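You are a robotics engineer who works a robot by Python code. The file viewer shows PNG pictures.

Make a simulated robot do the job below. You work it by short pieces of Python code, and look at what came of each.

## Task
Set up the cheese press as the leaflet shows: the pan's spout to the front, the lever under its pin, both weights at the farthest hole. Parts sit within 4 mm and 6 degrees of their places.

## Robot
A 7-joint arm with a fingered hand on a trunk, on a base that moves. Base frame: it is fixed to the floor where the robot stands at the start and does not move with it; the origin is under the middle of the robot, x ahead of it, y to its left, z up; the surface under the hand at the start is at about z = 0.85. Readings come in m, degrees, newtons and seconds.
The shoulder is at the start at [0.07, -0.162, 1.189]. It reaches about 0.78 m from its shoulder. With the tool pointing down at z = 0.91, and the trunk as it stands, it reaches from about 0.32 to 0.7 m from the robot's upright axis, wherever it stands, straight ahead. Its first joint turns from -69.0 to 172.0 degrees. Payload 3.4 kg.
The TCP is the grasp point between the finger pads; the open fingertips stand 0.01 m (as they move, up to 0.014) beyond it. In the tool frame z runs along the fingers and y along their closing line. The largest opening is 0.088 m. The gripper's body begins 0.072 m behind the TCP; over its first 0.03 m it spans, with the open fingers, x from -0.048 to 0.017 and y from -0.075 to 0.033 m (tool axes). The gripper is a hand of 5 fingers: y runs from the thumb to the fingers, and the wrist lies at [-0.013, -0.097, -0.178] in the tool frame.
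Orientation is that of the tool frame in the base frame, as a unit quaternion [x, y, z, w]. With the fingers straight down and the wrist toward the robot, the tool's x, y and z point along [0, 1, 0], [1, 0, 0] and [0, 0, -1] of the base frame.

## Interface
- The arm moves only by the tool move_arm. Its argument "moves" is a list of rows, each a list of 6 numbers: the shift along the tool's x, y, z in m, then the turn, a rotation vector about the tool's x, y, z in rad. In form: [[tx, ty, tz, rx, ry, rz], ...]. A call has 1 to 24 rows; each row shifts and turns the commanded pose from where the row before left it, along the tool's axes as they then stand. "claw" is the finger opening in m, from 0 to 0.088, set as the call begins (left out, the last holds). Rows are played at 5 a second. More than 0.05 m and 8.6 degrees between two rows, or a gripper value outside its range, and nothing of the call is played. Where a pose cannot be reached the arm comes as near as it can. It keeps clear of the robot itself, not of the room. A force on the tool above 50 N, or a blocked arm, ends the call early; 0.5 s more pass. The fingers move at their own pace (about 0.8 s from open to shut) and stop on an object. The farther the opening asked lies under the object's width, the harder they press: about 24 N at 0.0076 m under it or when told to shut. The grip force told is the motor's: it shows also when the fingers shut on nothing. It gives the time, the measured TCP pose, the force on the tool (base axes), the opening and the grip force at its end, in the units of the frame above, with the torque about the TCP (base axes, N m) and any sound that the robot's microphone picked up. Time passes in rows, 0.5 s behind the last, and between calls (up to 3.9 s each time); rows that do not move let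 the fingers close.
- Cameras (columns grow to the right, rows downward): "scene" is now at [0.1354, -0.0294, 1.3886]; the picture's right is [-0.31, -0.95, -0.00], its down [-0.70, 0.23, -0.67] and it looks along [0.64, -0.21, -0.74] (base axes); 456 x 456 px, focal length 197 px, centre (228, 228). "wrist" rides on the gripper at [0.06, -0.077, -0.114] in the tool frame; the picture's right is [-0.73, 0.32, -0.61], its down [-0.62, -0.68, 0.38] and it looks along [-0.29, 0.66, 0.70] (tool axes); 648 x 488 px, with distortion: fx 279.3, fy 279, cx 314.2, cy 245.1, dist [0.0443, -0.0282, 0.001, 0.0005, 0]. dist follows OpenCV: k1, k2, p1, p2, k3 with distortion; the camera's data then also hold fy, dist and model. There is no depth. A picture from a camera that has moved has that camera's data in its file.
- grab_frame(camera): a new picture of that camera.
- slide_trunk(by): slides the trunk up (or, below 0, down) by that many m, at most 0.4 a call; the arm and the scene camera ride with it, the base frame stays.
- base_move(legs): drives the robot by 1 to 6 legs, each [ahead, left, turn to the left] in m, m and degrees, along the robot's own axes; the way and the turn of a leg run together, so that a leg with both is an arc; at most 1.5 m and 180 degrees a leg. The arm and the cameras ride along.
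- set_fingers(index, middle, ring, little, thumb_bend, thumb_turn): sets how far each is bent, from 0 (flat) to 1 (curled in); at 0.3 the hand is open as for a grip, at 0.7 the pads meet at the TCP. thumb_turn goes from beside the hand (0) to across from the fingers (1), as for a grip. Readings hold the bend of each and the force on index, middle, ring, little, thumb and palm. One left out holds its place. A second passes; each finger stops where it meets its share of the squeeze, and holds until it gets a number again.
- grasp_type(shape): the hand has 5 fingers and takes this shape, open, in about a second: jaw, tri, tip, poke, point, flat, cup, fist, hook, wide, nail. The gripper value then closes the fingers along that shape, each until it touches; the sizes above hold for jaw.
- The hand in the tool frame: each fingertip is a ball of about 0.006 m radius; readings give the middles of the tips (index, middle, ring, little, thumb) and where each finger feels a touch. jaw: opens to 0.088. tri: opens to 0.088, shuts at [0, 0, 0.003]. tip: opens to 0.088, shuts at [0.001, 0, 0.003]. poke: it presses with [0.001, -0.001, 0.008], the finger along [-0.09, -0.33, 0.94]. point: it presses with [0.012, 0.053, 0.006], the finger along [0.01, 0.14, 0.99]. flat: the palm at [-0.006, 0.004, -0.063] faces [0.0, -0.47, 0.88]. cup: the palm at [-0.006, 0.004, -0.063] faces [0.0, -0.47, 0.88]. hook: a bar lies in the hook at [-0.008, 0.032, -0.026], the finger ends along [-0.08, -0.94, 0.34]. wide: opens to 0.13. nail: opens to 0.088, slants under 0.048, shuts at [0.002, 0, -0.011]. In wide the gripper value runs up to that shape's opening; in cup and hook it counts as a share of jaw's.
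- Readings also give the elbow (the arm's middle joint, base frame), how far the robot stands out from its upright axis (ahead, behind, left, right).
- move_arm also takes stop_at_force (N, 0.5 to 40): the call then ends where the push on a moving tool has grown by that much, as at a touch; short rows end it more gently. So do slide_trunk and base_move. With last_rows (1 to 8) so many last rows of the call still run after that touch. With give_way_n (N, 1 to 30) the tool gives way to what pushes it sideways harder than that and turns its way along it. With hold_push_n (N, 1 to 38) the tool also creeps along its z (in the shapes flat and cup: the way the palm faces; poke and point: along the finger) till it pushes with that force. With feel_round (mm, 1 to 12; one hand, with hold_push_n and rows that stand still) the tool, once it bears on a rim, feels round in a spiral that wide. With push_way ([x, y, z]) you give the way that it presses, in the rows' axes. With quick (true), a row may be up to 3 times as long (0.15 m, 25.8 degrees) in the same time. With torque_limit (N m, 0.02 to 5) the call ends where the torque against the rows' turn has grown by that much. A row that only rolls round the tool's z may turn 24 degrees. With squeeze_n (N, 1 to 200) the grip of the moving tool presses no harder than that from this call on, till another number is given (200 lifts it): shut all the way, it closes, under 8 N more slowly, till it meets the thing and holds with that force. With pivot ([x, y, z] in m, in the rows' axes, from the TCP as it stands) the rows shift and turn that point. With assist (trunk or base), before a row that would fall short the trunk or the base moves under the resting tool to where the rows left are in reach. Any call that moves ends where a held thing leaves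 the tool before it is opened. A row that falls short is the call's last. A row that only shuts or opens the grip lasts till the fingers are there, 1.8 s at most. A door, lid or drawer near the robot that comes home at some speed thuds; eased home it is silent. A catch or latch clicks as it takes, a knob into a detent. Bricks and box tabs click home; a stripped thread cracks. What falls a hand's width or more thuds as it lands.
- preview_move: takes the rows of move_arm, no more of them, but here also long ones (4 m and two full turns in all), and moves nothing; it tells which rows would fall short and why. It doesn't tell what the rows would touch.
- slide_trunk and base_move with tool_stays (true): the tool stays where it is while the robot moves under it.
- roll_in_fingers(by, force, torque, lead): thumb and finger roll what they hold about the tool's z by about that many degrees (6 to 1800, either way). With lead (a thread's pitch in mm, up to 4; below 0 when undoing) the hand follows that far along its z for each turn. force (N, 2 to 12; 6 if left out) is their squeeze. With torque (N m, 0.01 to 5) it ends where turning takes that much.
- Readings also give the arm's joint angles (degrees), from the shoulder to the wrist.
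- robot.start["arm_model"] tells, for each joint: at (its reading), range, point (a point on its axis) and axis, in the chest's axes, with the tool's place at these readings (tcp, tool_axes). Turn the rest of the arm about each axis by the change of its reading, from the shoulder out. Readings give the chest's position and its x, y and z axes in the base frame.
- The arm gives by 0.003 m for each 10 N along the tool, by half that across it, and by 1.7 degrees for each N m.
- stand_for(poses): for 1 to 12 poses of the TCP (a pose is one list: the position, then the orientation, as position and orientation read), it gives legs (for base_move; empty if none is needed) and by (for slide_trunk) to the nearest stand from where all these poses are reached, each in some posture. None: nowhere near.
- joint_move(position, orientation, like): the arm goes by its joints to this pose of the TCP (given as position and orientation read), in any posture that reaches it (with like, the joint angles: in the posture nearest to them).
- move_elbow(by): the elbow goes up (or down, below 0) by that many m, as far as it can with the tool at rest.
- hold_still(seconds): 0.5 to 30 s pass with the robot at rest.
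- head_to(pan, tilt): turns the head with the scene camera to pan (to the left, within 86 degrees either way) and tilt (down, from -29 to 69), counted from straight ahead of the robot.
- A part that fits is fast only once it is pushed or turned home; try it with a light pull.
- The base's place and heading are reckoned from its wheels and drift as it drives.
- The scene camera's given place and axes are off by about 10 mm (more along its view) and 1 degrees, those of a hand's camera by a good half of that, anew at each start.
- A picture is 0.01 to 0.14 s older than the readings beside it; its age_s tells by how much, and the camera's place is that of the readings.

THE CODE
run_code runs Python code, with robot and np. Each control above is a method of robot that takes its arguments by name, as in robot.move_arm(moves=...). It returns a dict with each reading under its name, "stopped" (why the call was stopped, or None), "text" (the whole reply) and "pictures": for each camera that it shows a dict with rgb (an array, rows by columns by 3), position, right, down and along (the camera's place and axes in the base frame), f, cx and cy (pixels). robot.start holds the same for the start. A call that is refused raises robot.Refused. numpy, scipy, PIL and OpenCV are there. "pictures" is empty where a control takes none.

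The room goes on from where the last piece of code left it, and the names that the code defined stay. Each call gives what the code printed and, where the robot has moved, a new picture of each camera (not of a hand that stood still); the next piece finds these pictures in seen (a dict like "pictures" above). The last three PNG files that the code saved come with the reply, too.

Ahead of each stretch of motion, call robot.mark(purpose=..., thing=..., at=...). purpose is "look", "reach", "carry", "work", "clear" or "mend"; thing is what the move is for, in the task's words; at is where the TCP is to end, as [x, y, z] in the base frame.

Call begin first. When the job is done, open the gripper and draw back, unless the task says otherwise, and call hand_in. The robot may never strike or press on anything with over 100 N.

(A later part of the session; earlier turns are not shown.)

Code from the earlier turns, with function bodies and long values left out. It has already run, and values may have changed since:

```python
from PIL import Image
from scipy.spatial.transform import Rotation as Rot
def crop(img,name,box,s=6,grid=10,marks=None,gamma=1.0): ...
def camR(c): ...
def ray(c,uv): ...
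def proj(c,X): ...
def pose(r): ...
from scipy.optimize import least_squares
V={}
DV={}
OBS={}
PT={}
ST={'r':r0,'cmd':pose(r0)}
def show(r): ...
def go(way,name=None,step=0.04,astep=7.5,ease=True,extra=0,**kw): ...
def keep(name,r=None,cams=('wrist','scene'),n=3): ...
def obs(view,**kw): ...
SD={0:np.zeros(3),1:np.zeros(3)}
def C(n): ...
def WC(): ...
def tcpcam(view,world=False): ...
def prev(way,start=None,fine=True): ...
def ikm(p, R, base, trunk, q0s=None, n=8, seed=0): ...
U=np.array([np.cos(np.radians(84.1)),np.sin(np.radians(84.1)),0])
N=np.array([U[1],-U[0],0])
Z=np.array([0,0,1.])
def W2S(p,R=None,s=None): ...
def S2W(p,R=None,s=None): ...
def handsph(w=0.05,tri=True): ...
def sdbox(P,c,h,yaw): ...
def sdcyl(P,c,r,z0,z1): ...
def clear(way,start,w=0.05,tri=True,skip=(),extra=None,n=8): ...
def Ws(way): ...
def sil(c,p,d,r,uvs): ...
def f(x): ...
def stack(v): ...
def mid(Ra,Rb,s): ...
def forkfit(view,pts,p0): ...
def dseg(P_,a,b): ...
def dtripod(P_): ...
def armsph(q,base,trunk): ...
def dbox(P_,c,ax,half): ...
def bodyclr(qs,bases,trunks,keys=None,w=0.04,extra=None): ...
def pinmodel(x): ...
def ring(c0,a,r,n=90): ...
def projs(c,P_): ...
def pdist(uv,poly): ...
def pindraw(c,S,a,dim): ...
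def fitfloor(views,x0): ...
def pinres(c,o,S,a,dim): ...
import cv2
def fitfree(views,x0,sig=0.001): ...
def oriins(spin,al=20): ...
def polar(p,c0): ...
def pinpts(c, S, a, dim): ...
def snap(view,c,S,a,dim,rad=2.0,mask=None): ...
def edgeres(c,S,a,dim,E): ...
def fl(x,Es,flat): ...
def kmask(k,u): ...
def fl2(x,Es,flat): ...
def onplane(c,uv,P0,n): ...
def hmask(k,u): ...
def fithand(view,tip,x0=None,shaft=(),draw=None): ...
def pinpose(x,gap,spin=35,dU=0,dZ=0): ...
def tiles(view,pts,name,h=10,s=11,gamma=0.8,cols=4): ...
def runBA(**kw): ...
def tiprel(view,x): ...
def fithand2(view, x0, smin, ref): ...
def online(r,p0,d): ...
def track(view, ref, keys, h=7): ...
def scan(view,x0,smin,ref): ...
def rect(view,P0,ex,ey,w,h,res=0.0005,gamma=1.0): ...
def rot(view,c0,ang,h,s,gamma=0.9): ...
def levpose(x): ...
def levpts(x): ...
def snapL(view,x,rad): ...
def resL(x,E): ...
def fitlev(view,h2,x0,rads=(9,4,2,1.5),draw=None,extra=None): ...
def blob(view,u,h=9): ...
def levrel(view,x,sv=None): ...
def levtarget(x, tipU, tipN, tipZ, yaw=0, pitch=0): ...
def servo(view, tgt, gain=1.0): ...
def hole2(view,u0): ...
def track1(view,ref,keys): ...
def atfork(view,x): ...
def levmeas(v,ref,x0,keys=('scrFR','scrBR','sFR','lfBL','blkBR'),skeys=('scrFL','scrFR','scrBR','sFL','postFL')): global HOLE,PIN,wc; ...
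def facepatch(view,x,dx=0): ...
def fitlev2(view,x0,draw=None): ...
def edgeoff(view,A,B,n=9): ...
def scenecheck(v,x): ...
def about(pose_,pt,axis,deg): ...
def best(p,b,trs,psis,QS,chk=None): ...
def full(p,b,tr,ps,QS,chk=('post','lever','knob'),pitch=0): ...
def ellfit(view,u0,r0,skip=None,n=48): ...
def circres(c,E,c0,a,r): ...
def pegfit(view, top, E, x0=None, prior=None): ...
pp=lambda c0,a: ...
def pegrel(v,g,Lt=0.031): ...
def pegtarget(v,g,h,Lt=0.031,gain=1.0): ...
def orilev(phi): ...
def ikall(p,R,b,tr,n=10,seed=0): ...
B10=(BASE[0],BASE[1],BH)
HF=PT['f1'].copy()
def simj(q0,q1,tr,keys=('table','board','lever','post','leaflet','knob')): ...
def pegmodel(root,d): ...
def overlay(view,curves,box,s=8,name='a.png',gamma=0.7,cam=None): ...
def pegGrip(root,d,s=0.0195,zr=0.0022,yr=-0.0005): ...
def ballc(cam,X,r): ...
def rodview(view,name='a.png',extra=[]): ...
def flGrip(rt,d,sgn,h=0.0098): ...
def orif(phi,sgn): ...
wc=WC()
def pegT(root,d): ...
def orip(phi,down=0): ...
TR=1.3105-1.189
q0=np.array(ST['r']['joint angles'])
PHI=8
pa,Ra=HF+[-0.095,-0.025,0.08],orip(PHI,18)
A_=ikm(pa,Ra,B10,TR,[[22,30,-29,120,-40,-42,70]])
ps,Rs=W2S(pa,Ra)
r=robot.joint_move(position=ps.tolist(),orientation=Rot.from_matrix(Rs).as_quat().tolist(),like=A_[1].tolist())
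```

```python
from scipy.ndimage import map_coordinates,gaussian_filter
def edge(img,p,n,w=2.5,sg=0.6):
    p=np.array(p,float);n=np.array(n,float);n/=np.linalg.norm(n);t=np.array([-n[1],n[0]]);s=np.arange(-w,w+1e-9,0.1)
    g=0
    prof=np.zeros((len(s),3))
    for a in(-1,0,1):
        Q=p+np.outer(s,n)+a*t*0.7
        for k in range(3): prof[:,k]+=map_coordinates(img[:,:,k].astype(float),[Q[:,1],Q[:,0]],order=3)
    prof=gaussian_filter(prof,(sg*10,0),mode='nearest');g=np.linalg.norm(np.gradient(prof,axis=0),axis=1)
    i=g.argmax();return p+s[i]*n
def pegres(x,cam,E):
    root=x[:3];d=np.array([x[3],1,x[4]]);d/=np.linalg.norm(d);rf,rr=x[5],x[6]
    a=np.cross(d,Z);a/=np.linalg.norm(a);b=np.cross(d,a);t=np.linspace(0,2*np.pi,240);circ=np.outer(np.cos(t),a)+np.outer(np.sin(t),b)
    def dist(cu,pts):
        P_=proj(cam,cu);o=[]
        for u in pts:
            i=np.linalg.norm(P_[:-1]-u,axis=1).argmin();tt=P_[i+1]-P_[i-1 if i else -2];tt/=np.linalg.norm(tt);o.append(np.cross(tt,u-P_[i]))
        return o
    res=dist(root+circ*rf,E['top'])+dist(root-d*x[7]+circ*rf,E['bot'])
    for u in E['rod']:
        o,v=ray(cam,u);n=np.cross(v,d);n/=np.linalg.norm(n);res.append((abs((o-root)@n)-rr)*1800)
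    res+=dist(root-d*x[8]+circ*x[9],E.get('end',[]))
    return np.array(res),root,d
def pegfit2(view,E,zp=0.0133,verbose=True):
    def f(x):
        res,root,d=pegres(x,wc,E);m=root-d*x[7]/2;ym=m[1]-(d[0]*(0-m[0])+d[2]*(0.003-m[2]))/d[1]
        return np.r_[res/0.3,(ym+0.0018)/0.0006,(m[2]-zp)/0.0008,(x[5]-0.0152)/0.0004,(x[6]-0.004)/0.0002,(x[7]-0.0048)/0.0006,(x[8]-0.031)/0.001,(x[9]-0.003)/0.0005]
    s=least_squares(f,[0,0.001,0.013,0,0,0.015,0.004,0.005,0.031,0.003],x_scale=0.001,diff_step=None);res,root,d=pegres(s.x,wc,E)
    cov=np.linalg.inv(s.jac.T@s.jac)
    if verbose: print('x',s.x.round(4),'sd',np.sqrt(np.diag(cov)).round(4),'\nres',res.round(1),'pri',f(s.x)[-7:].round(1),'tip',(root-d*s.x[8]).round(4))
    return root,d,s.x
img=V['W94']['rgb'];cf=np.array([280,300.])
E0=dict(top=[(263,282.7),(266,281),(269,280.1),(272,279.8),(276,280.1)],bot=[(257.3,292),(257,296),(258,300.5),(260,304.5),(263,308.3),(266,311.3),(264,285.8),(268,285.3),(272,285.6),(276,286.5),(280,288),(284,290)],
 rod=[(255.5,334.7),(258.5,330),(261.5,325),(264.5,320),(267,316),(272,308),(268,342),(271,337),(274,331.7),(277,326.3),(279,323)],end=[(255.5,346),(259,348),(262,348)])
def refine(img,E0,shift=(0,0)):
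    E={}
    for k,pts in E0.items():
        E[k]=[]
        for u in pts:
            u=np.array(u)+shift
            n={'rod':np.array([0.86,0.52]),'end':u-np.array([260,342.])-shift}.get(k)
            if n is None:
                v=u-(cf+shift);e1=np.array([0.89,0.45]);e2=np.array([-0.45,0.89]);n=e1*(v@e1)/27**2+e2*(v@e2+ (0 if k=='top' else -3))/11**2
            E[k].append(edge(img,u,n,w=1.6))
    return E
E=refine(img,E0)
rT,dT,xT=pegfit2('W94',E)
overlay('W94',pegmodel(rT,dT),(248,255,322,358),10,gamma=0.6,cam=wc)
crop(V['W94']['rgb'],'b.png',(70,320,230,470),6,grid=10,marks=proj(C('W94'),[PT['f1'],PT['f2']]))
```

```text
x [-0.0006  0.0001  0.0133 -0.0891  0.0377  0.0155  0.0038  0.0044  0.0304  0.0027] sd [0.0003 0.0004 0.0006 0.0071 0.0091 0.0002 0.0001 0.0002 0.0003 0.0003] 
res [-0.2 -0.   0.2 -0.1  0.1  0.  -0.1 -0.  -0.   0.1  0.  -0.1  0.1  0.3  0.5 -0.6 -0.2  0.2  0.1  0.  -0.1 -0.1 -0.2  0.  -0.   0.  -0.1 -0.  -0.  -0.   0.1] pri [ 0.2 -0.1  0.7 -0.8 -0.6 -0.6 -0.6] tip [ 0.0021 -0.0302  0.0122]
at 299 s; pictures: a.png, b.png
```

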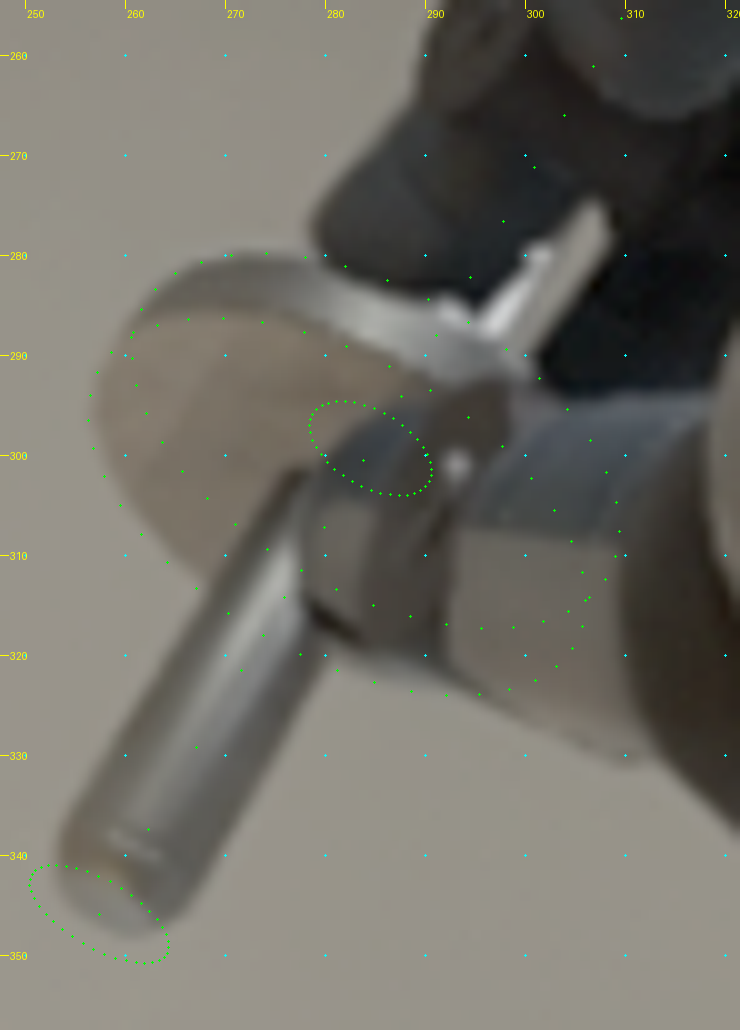

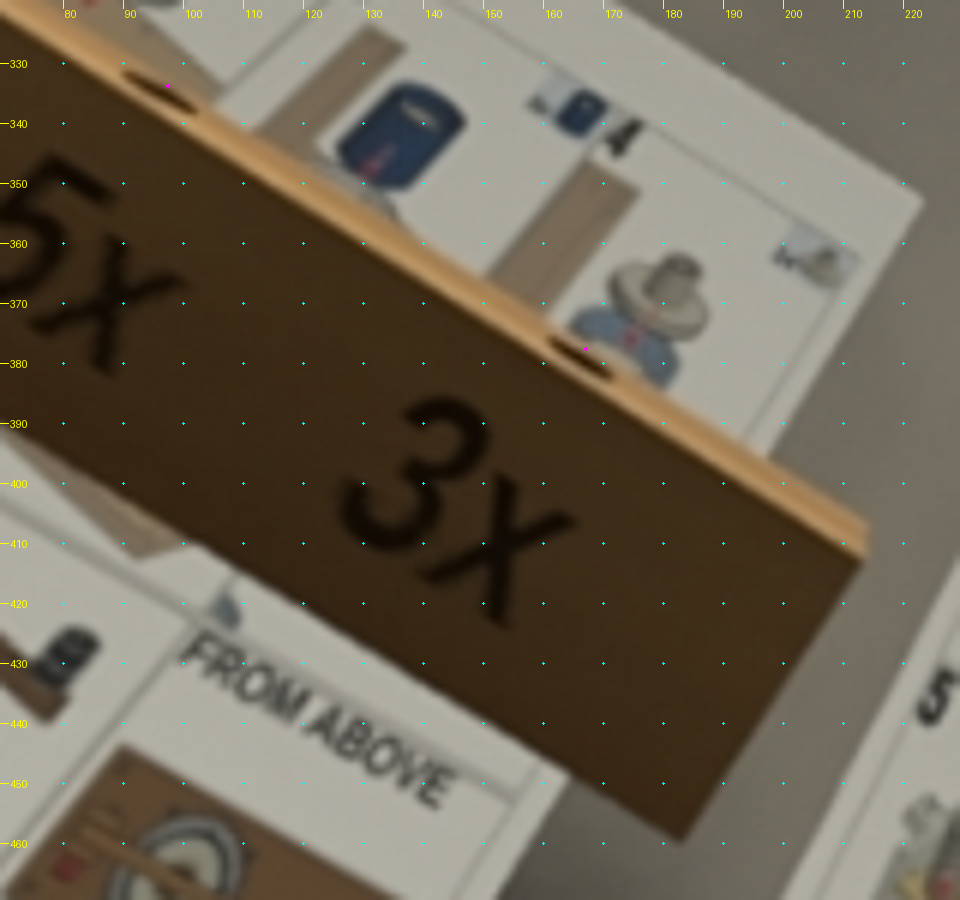

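```python
crop(V['W77']['rgb'],'a.png',(205,295,290,360),11,grid=5)
crop(V['W94']['rgb'],'b.png',(150,365,225,468),9,grid=5,gamma=0.8)
print({k:OBS[k].keys() for k in ('f1','f2','f3')},OBS['f1'])
Image.fromarray(V['W94']['rgb']).resize((1296,976),Image.BICUBIC).save('c.png')
```

```text
{'f1': dict_keys(['W74', 'S74', 'W75', 'S78', 'S79']), 'f2': dict_keys(['W74', 'S74', 'W75', 'S75', 'S78', 'S79']), 'f3': dict_keys(['W74', 'S74', 'W75', 'S75', 'S78', 'S79'])} {'W74': array([222.2, 327.5]), 'S74': array([344.6, 222.5]), 'W75': array([228. , 326.5]), 'S78': array([109.9, 222.9]), 'S79': array([218.3, 189.5])}
at 299 s; pictures: a.png, b.png, c.png
```

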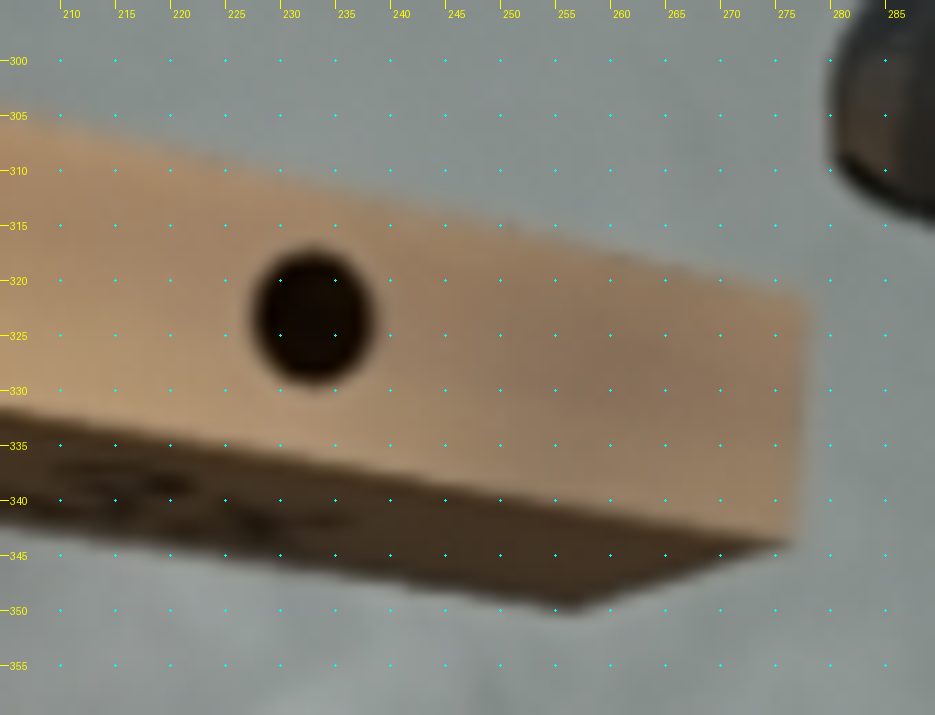

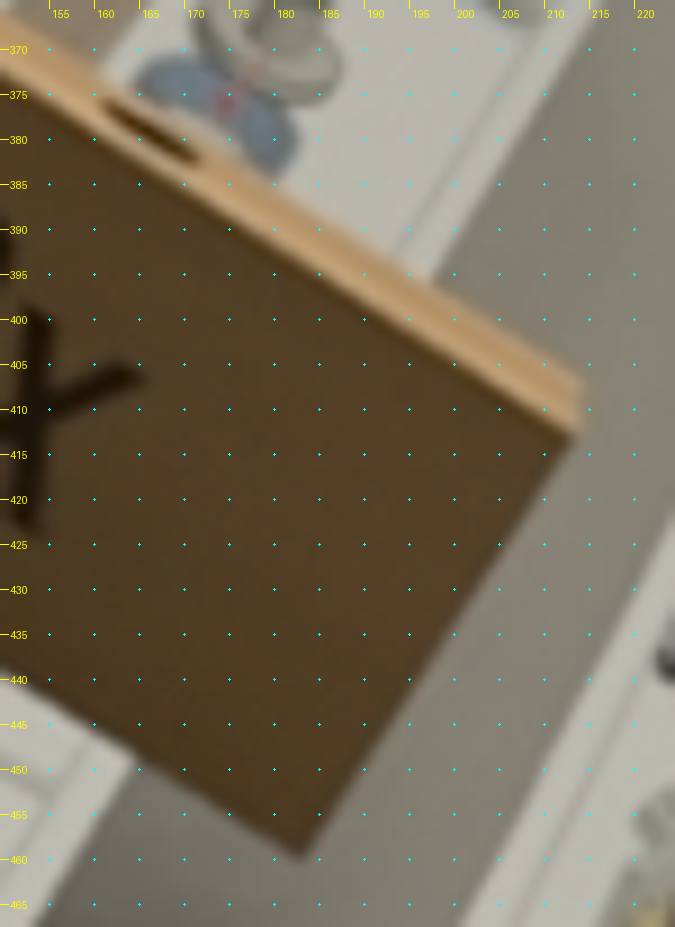

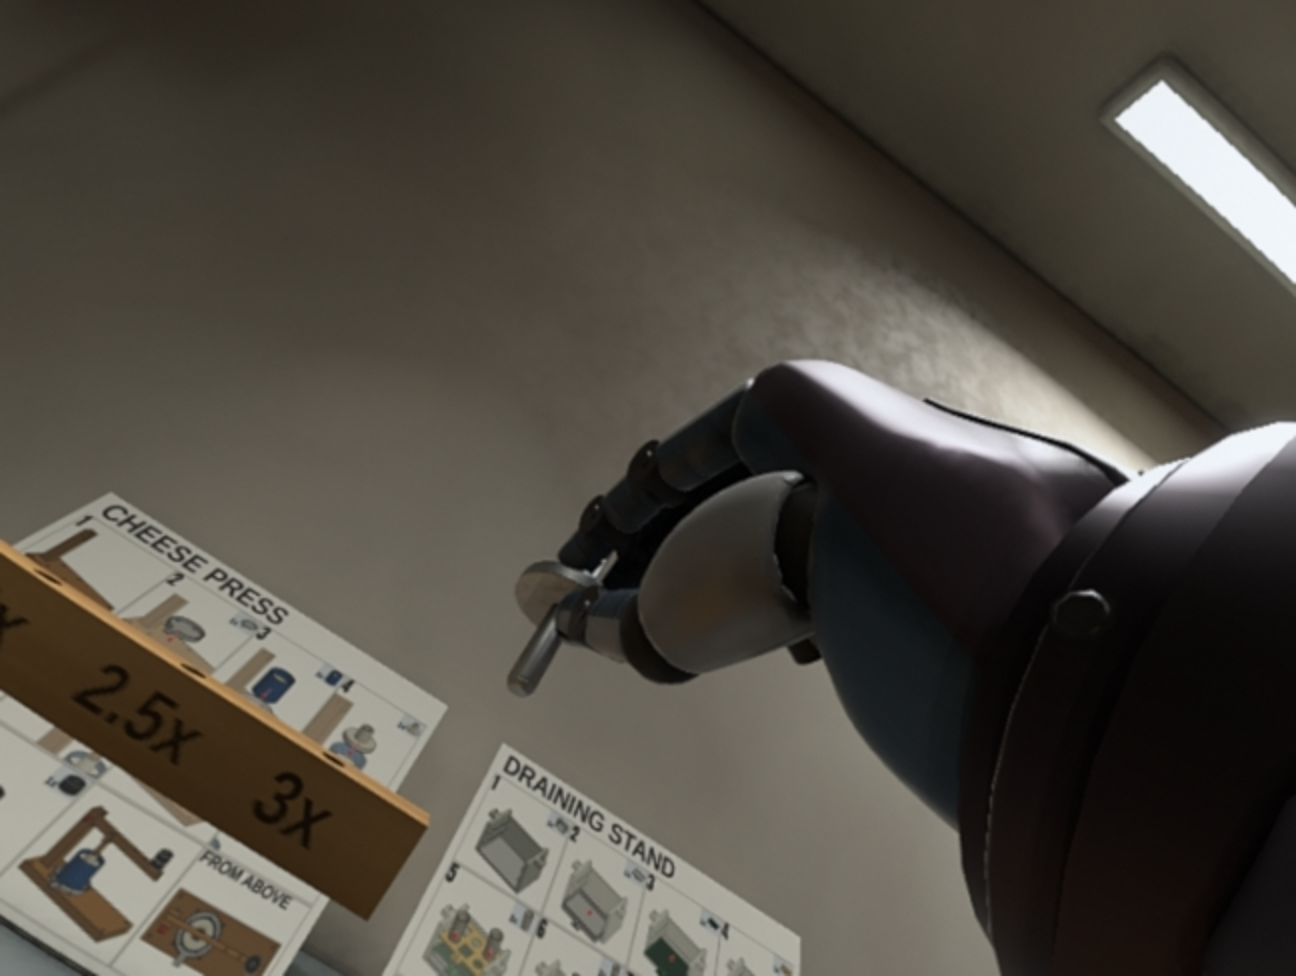

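```python
def darkc(view,uv,rad=9,fr=0.5):
    g=V[view]['rgb'].astype(float).mean(2);x0,y0=np.round(uv).astype(int);a=g[y0-rad:y0+rad+1,x0-rad:x0+rad+1]
    from scipy.ndimage import label
    cy,cx=np.unravel_index(a[rad-3:rad+4,rad-3:rad+4].argmin(),(7,7));cy+=rad-3;cx+=rad-3
    th=a[cy,cx]+fr*(np.percentile(a,80)-a[cy,cx]);L,_=label(a<th);m=L==L[cy,cx];w=(th-a)*m;yy,xx=np.mgrid[:2*rad+1,:2*rad+1]
    return np.array([(w*xx).sum(),(w*yy).sum()])/w.sum()+[x0-rad,y0-rad],m.sum()
o77={k:darkc('W77',proj(C('W77'),PT[k]),rad=11) for k in ('f1','f2','f3')};print(o77)
obs('W77',eTF=(276.7,344.0),eTB=(278.2,321.7),eBF=(256.2,350.5),**{k:v[0] for k,v in o77.items()})
obs('W94',f1=(166.3,379.1),f2=(96.0,334.7),eTF=(213.7,413.0),eTB=(214.5,406.5),eBF=(183.0,460.3))
u=proj(C('W94'),PT['f3']);tiles('W94',{'f3':u,'x3':(152.8,411),'x25':(87,370),'dot':(57,351)},'a.png',h=14,s=10)
runBA(verbose=False);wc=WC()
for k in ('f1','f2','f3','eTF','eTB','eBF'): print(k,PT[k],{v:(proj(C(v),PT[k])-uv).round(1).tolist() for v,uv in OBS[k].items()})
print(SD[10],DV['W94'],u)
```

```text
{'f1': (array([232.9432, 323.4416]), np.int64(106)), 'f2': (array([149.4383, 306.7997]), np.int64(179)), 'f3': (array([ 29.3297, 282.3047]), np.int64(309))}
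f1 [ 0.4208 -0.2673  1.0966] {'W74': [0.1, -0.1], 'S74': [-0.1, -0.0], 'W75': [-0.0, 0.1], 'S78': [-0.1, 0.1], 'S79': [0.1, 0.2], 'W77': [-0.2, -0.0], 'W94': [0.0, -0.1]}
f2 [ 0.4263 -0.2115  1.097 ] {'W74': [-0.1, -0.0], 'S74': [0.0, -0.1], 'W75': [0.0, 0.1], 'S75': [-0.0, 0.0], 'S78': [0.1, -0.1], 'S79': [0.0, 0.2], 'W77': [0.1, -0.0], 'W94': [0.0, 0.1]}
f3 [ 0.4317 -0.1558  1.0975] {'W74': [-0.0, -0.1], 'S74': [0.2, 0.0], 'W75': [-0.0, -0.1], 'S75': [0.1, 0.1], 'S78': [0.2, -0.1], 'S79': [0.0, 0.1], 'W77': [-0.0, 0.0]}
eTF [ 0.408  -0.3062  1.0959] {'W77': [-0.1, -0.0], 'W94': [0.1, 0.0]}
eTB [ 0.4256 -0.3079  1.0963] {'W77': [0.0, 0.0], 'W94': [-0.0, -0.0]}
eBF [ 0.4079 -0.3057  1.0662] {'W77': [0.1, 0.0], 'W94': [-0.1, -0.0]}
[ 0.0218 -0.0118  0.014 ] [ 0.0002  0.      0.0004  0.0001 -0.0002 -0.    ] [ 25.0177 287.5066]
at 299 s; pictures: a.png
```

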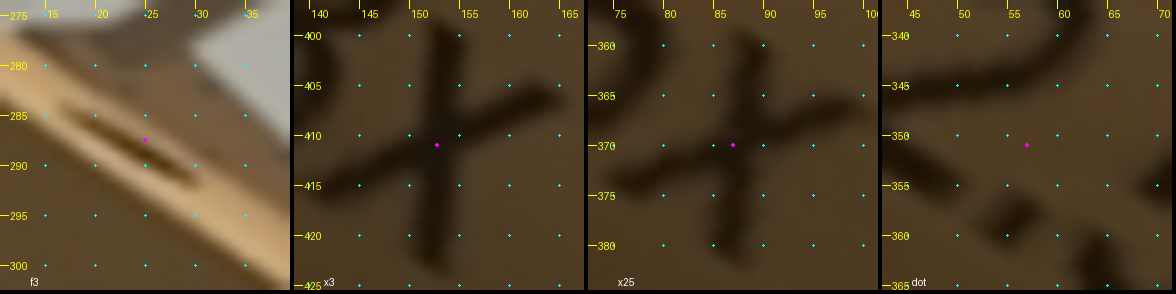

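```python
obs('W94',f3=(23.6,288.2),x3=(152.6,410.7),x25=(87.5,369.9),dot=(55.2,358.8))
runBA(verbose=False);wc=WC();HF=PT['f1'].copy()
def pegTarget(rT,dT,L,h,phi=PHI,dU=0,dN=0):
    R=orif(phi,1);v=R@dT;ax=np.cross(v,Z);R=Rot.from_rotvec(ax/np.linalg.norm(ax)*np.arcsin(np.linalg.norm(ax))).as_matrix()@R
    return HF+Z*h+U*dU+N*dN-R@(rT-dT*L),R
rT,dT,xT=pegfit2('W94',E)
G=pegTarget(rT,dT,xT[8],0.007);print(G)
robot.mark(purpose='carry',thing='peg',at=W2S(G[0]-Z*0.02).round(3).tolist())
pc,Rc=servo('W94',G)
way=Ws([(pc+[-0.012,-0.002,0.012],Rc),(pc,Rc)])
if prev(way):
    r=go(way,step=0.025,astep=5);keep('95',n=3)
    Image.fromarray(V['W95']['rgb']).resize((1296,976),Image.BICUBIC).save('c.png')
    crop(V['W95']['rgb'],'a.png',(170,270,340,450),6,gamma=0.7,grid=10,marks=proj(C('W95'),[PT[k] for k in ('f1','eTF','eBF','eTB')]))
```

```text
x [-0.0006  0.0001  0.0133 -0.0893  0.0376  0.0155  0.0038  0.0044  0.0304  0.0027] sd [0.0003 0.0004 0.0006 0.0071 0.0091 0.0002 0.0001 0.0002 0.0003 0.0003] 
res [-0.2 -0.   0.2 -0.1  0.1  0.  -0.1 -0.  -0.   0.1  0.  -0.1  0.1  0.3  0.5 -0.6 -0.2  0.2  0.1  0.  -0.1 -0.1 -0.2  0.  -0.   0.  -0.1 -0.  -0.  -0.   0.1] pri [ 0.2 -0.1  0.7 -0.8 -0.6 -0.6 -0.6] tip [ 0.0021 -0.0301  0.0122]
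(array([ 0.4075, -0.2686,  1.1333]), array([[-0.137 , -0.0494,  0.9893],
       [ 0.9866,  0.0828,  0.1407],
       [-0.0889,  0.9953,  0.0374]]))
4 rows: every row is in reach
t 300.7 p [ 0.3831 -0.2647  1.1339] err mm [-0.3  1.3 -0.5] deg [0.  0.1 0.2] F [0.8, 0.0, -0.5] T [-0.03, 0.03, 0.01] w 0.0014 g 5.4 ff [1.5, 2.6, 0.0, 0.0, 5.5, 0.0] stopped None
   q [27.3, 30.8, -44.1, 82.9, -118.6, -47.3, 146.2] elbow [-0.0207, -0.4232, 1.0773] chest [-0.2256, -0.1199, 1.3129]
   > touch: [[0.008, 0.0023, 0.0028], [-0.0079, 0.0008, 0.0028], -, -, [-0.001, -0.0046, 0.004]]
   > joints allow a turn about the tool's z of: [140.0, -220.0]
at 301 s; pictures: scene, wrist, c.png, a.png
```

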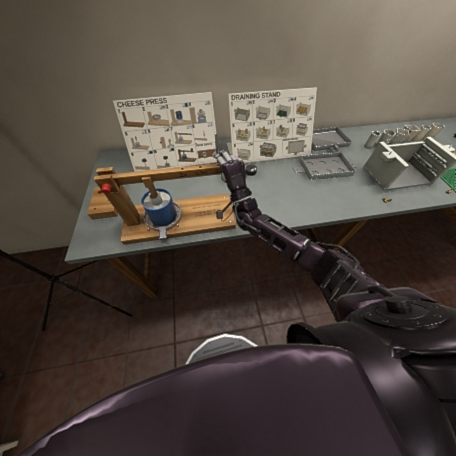

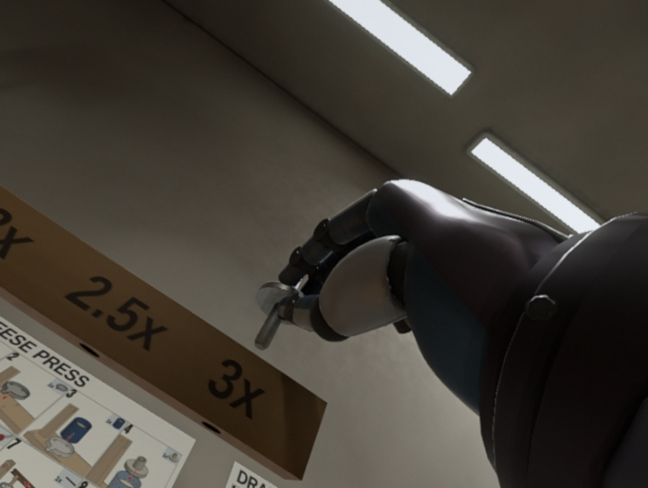

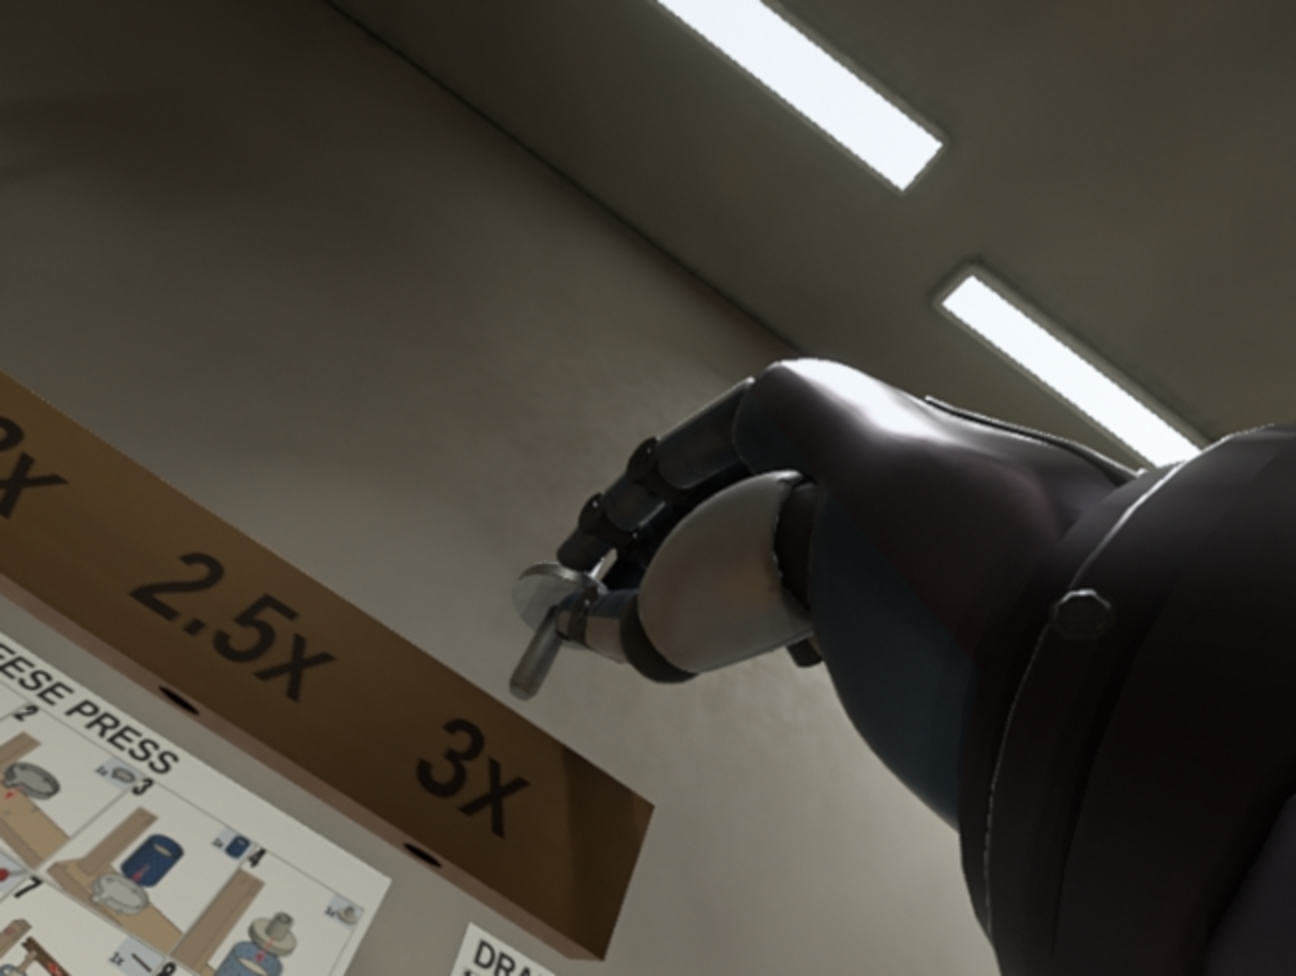

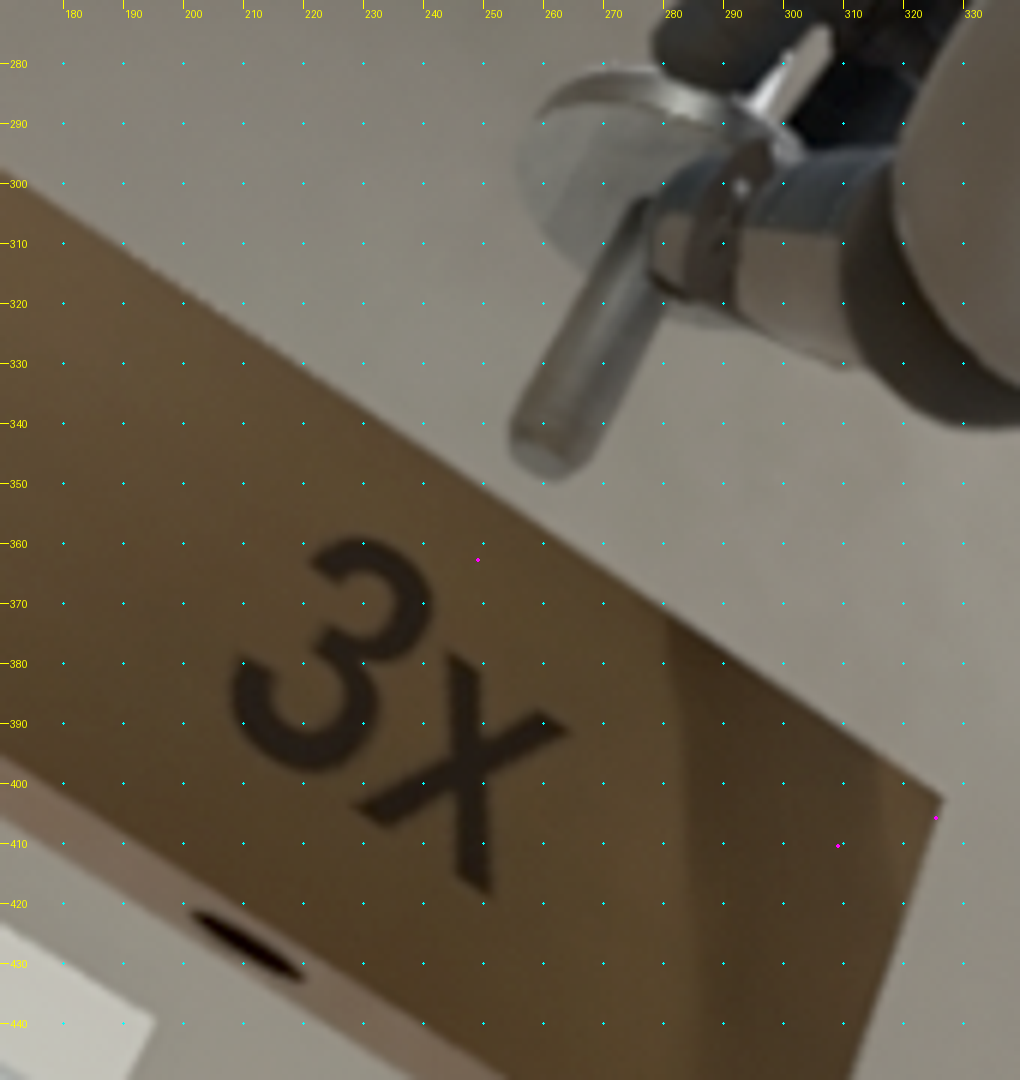

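```python
b1=darkc('W95',(211,427.3),rad=14);b2=darkc('W95',(90,350),rad=14);print(b1,b2)
tiles('W95',{'eTF':(326.8,402.5),'eBF':(302,476),'x3':(247.7,398.2),'x25':(149,333),'dot':(102,315),'x2':(13,240),'b1':b1[0],'b2':b2[0]},'a.png',h=11,s=12)
crop(V['W95']['rgb'],'b.png',(248,255,322,358),10,gamma=0.6,grid=5)
```

```text
(array([210.7847, 427.1598]), np.int64(92)) (array([ 88.9077, 349.8415]), np.int64(97))
at 301 s; pictures: a.png, b.png
```

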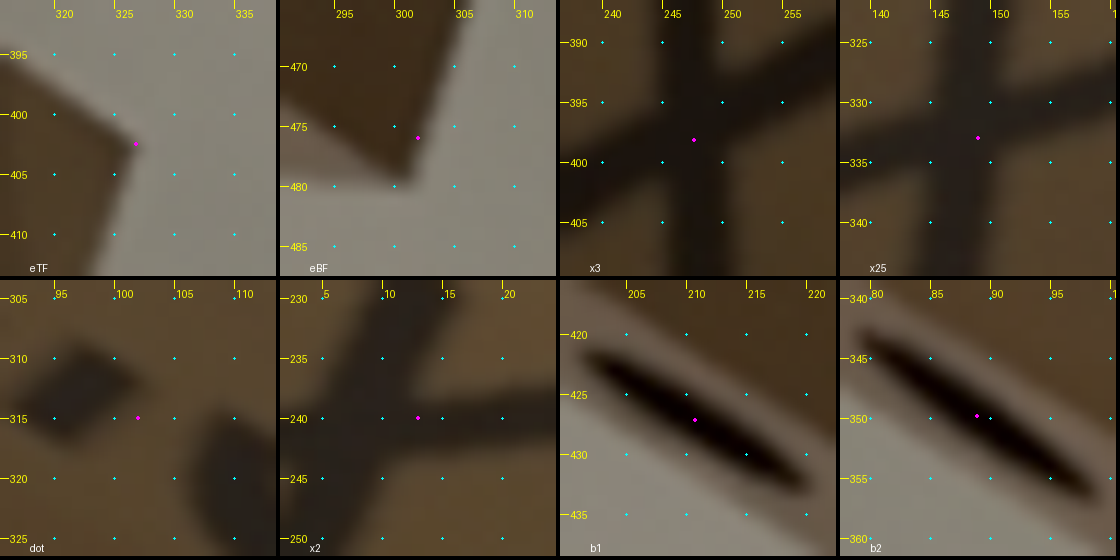

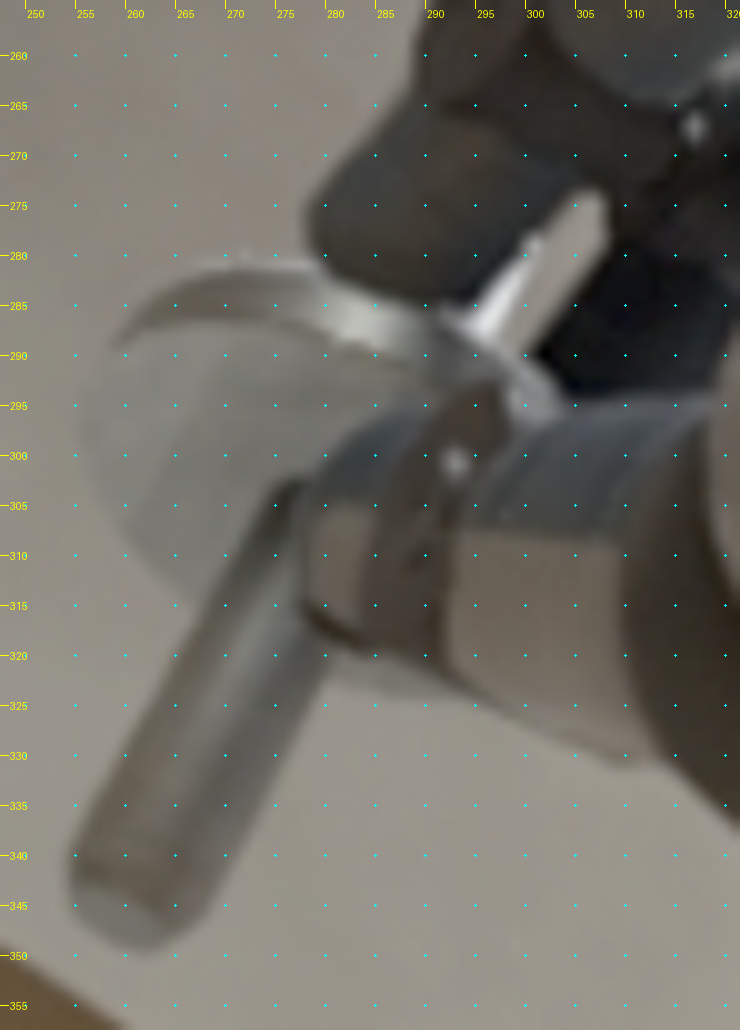

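```python
obs('W95',eTF=(327.1,402.4),eBF=(301.3,480.2),x3=(247.6,397.9),x25=(147.8,332.7),dot=(96.9,313.2),b1=b1[0],b2=b2[0])
obs('W94',b1=(0,0));OBS['b1'].pop('W94')
runBA(verbose=False);wc=WC()
for k in ('f1','eTF','eBF','x3','x25','dot'): print(k,PT[k],{v:(proj(C(v),PT[k])-uv).round(1).tolist() for v,uv in OBS[k].items() if v>'W9'})
UL=(PT['f3']-PT['f1'])/np.linalg.norm(PT['f3']-PT['f1']);NL=np.cross(UL,Z);NL/=np.linalg.norm(NL);ZL=np.cross(NL,UL);print(UL,NL,ZL)
for k in ('eTF','eTB','eBF','x3','x25','dot'): print(k,((PT[k]-PT['f1'])@np.array([UL,NL,ZL]).T*1000).round(1))
print(proj(C('W95'),[PT['f1']-ZL*0.0298,PT['f2']-ZL*0.0298]),b1[0],b2[0],DV['W95'])
img=V['W95']['rgb']
E0b=dict(top=[(262,285),(265,282.7),(268,281.5),(272,280.8),(276,280.7),(301,291.7),(302.7,294)],bot=[(255.8,295),(256,299.5),(257.5,304),(260,308),(263,311.5),(266,314.3),(264,287),(268,286.3),(272,286.4),(276,287.3),(280,288.7),(282,322.8),(285,323.7),(288,324.2)],
 rod=[(255.8,336.7),(258.7,331.5),(261.6,326.3),(264.4,321.3),(267,316.8),(272,308),(269,343.3),(271.7,337.8),(274.4,332.3),(277,327),(278.7,323.6)],end=[(256,347.5),(259,349.4),(262,349.6)])
E=refine(img,E0b)
rT,dT,xT=pegfit2('W95',E,zp=0.0137)
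overlay('W95',pegmodel(rT,dT),(248,255,322,358),10,gamma=0.6,cam=wc)
pw,Rw=tcpcam('W95',True);tip=pw+Rw@(rT-dT*xT[8]);print('tip rel hole (U,N,Z) mm',((tip-PT['f1'])@np.array([UL,NL,ZL]).T*1000).round(1),'axis',(Rw@dT)@np.array([UL,NL,ZL]).T)
```

```text
f1 [ 0.4207 -0.2673  1.0968] {'W94': [0.1, -0.0]}
eTF [ 0.4078 -0.3061  1.0962] {'W94': [0.1, -0.2], 'W95': [0.0, 0.1]}
eBF [ 0.4078 -0.3057  1.0664] {'W94': [-0.1, -0.0], 'W95': [0.0, 0.0]}
x3 [ 0.4106 -0.272   1.0801] {'W94': [0.2, 0.2], 'W95': [-0.1, -0.1]}
x25 [ 0.4152 -0.224   1.0807] {'W94': [-0.0, -0.0], 'W95': [0.0, 0.0]}
dot [ 0.4167 -0.2048  1.077 ] {'W94': [-0.1, -0.1], 'W95': [0.0, 0.0]}
[0.0981 0.9951 0.0079] [ 0.9952 -0.0981  0.    ] [-0.0008 -0.0078  1.    ]
eTF [-39.9  -9.   -0.2]
eTB [-39.9   8.8   0.1]
eBF [-39.7  -9.1 -30. ]
x3 [ -5.8  -9.5 -16.7]
x25 [ 42.4  -9.7 -16.4]
dot [ 61.6 -10.1 -20.3]
[[210.9282 427.0525]
 [ 89.4043 350.5054]] [210.7847 427.1598] [ 88.9077 349.8415] [ 0.0007 -0.0003 -0.0005  0.0002  0.0002 -0.0001]
x [-0.0006 -0.0005  0.0139 -0.0711  0.095   0.0154  0.0039  0.0046  0.0305  0.0029] sd [0.0003 0.0004 0.0006 0.004  0.0095 0.0002 0.0001 0.0001 0.0003 0.0005] 
res [-0.2  0.2  0.3  0.6  0.8 -0.8 -0.6 -0.5 -0.   0.  -0.   0.1  0.1 -0.1 -0.1  0.2  0.7 -0.6 -0.   0.1 -0.1  0.1  0.1  0.2  0.1 -0.  -0.1 -0.1  0.  -0.1 -0.1
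 -0.1  0.  -0.1  0.1] pri [ 0.1 -0.   0.6 -0.7 -0.3 -0.5 -0.2] tip [ 0.0015 -0.0308  0.011 ]
tip rel hole (U,N,Z) mm [-0.3 -1.1  7.3] axis [0.0392 0.0517 0.9979]
at 301 s; pictures: a.png
```

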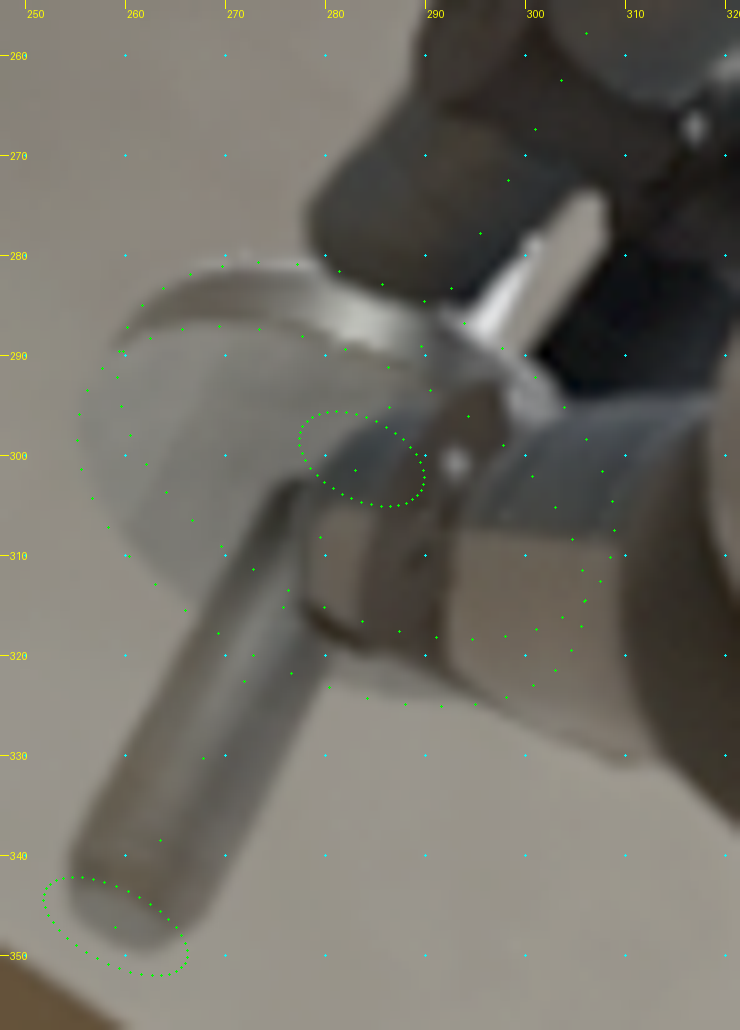

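```python
pc,Rc=S2W(*ST['cmd'])
p1=pc+UL*0.0003+NL*0.0014-Z*0.003;p2=p1-Z*0.0068
r=go(Ws([(p1,Rc),(p2,Rc)]),step=0.0035,ease=False,stop_at_force=2.5);keep('96',n=3)
crop(V['W96']['rgb'],'b.png',(248,255,322,358),10,gamma=0.6,grid=5)
def levres(view):
    c=C(view);pts={k:proj(c,PT[k]) for k in ('eTF','x3','x25','dot')};return pts
print(levres('W96'))
```

```text
t 301.7 p [ 0.3843 -0.2655  1.1255] err mm [-0.5  0.4  0.9] deg [0.2 0.2 0.1] F [-1.1, 0.6, 1.1] T [0.04, -0.02, -0.02] w 0.0013 g 5.2 ff [1.7, 3.6, 0.0, 0.1, 4.2, 0.0] stopped None
   q [27.5, 30.3, -45.1, 80.6, -119.6, -49.0, 147.6] elbow [-0.0176, -0.4219, 1.0766] chest [-0.2255, -0.1203, 1.3132]
   > touch: [[0.0076, 0.0019, 0.0029], [-0.0077, 0.0009, 0.0041], -, -, [-0.001, -0.0045, 0.002]]
   > joints allow a turn about the tool's z of: [150.0, -220.0]
{'eTF': array([334.8976, 381.8047]), 'x3': array([260.61  , 375.0823]), 'x25': array([166.7635, 313.2703]), 'dot': array([119.3136, 294.2866])}
at 302 s; pictures: scene, wrist, b.png
```

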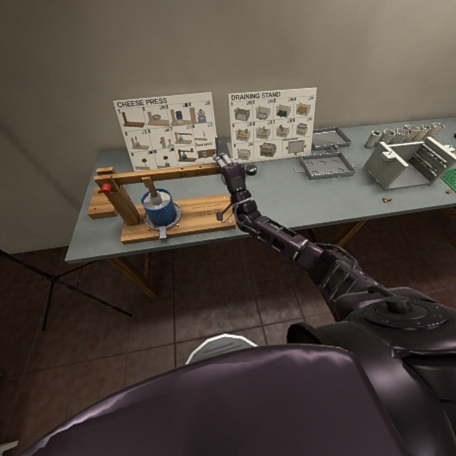

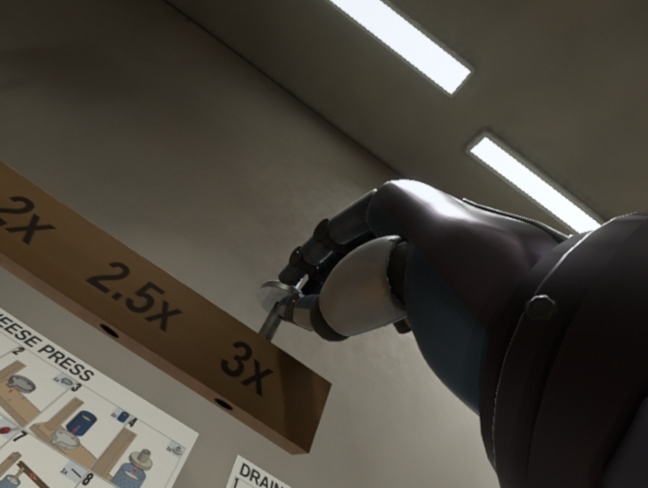

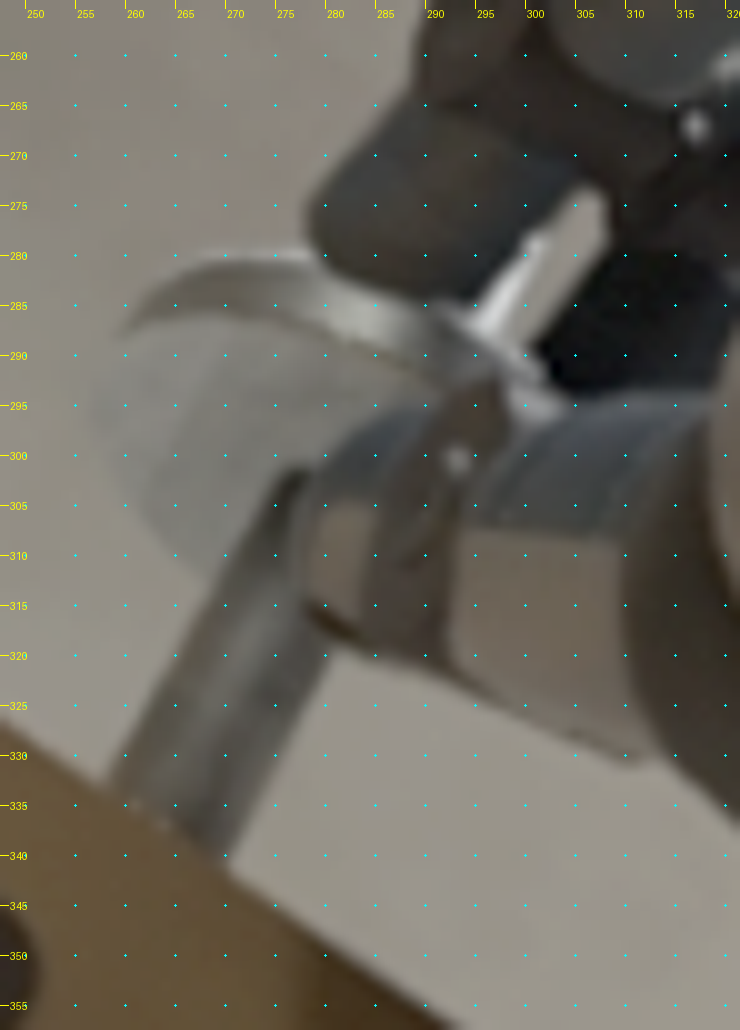

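```python
def trackpts(view,ref,keys,h=9):
    g=lambda v:V[v]['rgb'].astype(np.float32).mean(2);A,B=g(ref),g(view);out={}
    for k in keys:
        u=OBS[k][ref];T=cv2.getRectSubPix(A,(2*h+1,2*h+1),tuple(map(float,u)));p=proj(C(view),PT[k]) if k in PT else u
        S_=cv2.getRectSubPix(B,(2*h+17,2*h+17),tuple(map(float,p)));m=cv2.matchTemplate(S_,T,cv2.TM_CCOEFF_NORMED);j,i=np.unravel_index(m.argmax(),m.shape)
        j=min(max(j,1),m.shape[0]-2);i=min(max(i,1),m.shape[1]-2)
        dx=0.5*(m[j,i-1]-m[j,i+1])/(m[j,i-1]-2*m[j,i]+m[j,i+1]);dy=0.5*(m[j-1,i]-m[j+1,i])/(m[j-1,i]-2*m[j,i]+m[j+1,i])
        out[k]=p+[i-8+dx,j-8+dy]
    return out
LV=np.array([UL,NL,ZL])
def resect(view,ob,P3):
    c0=C(view)
    def mk(x):
        c=dict(c0);Q=Rot.from_rotvec(x[3:]).as_matrix();c['position']=np.array(c0['position'])+x[:3]
        for k in('right','down','along'):c[k]=Q@np.array(c0[k])
        return c
    ks=list(ob);s=least_squares(lambda x:np.r_[((proj(mk(x),[P3[k] for k in ks])-np.array([ob[k] for k in ks]))/0.25).ravel(),x[:3]/0.002,x[3:]/0.002],np.zeros(6),x_scale=0.001)
    c=mk(s.x);print('resect',(s.x*1000).round(1),{k:(proj(c,P3[k])-ob[k]).round(1).tolist() for k in ks})
    R=camR(c)@camR(wc).T;return c,c['position']-R@wc['position'],R
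P3={k:PT[k] for k in('eTF','eBF','x3','x25','dot')};P3['b1']=onplane(C('W95'),b1[0],PT['f1']-NL*0.0,NL);P3['b2']=onplane(C('W95'),b2[0],PT['f1'],NL)
print([((P3[k]-PT['f1'])@LV.T*1000).round(1) for k in('b1','b2')])
def levview(view):
    ob=trackpts(view,'W95',['eTF','x3','x25','dot'])
    for k in('b1','b2'): ob[k]=darkc(view,proj(C(view),P3[k])+(ob['x3']-proj(C(view),P3['x3'])),rad=14)[0]
    return resect(view,ob,P3)
c6,pw,Rw=levview('W96')
img=V['W96']['rgb']
E0c=dict(top=[(262,284),(265,281.7),(268,280.5),(272,280),(276,280),(301,291.7)],bot=[(256.2,294),(257,298.5),(258.7,302.7),(261,306.5),(264,309.7),(266.5,312),(264,286.5),(268,286),(272,286.2),(276,287.2),(280,288.7),(284,290.3)],
 rod=[(259,331),(261.5,326.3),(264.2,321.3),(266.7,316.6),(272,307),(271,339),(273.5,334),(276,329),(278.5,324)])
E=refine(img,E0c)
rT,dT,xT=pegfit2('W96',E,zp=0.0139)
tip=pw+Rw@(rT-dT*0.0305);print('tip rel hole (U,N,Z) mm',((tip-PT['f1'])@LV.T*1000).round(1),'axis',(Rw@dT)@LV.T)
overlay('W96',pegmodel(rT,dT),(248,255,322,358),10,gamma=0.6,cam=wc)
```

```text
[array([  0. ,  -0. , -29.9]), array([ 56.3,  -0. , -29.7])]
resect [-1.4 -0.5  0.8 -1.4  0.3 -0.6] {'eTF': [0.1, 0.0], 'x3': [-0.1, -0.2], 'x25': [0.1, -0.0], 'dot': [0.1, 0.2], 'b1': [0.0, 0.0], 'b2': [-0.2, 0.0]}
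x [-0.0004  0.0003  0.0136 -0.0548  0.0417  0.0154  0.0038  0.0045  0.031   0.003 ] sd [0.0003 0.0004 0.0006 0.0082 0.0095 0.0002 0.0001 0.0001 0.001  0.0005] 
res [-0.3  0.2  0.   0.5  0.4 -0.8 -0.2  0.   0.   0.2  0.  -0.  -0.2 -0.1  0.4  0.7 -0.4 -0.4  0.2  0.  -0.1  0.1 -0.2 -0.1 -0.1 -0.1 -0.1] pri [ 0.6 -0.5  0.4 -0.9 -0.5  0.   0. ] tip [ 0.0013 -0.0306  0.0123]
tip rel hole (U,N,Z) mm [-0.7 -0.4 -1. ] axis [ 0.0415 -0.001   0.9991]
at 302 s; pictures: a.png
```

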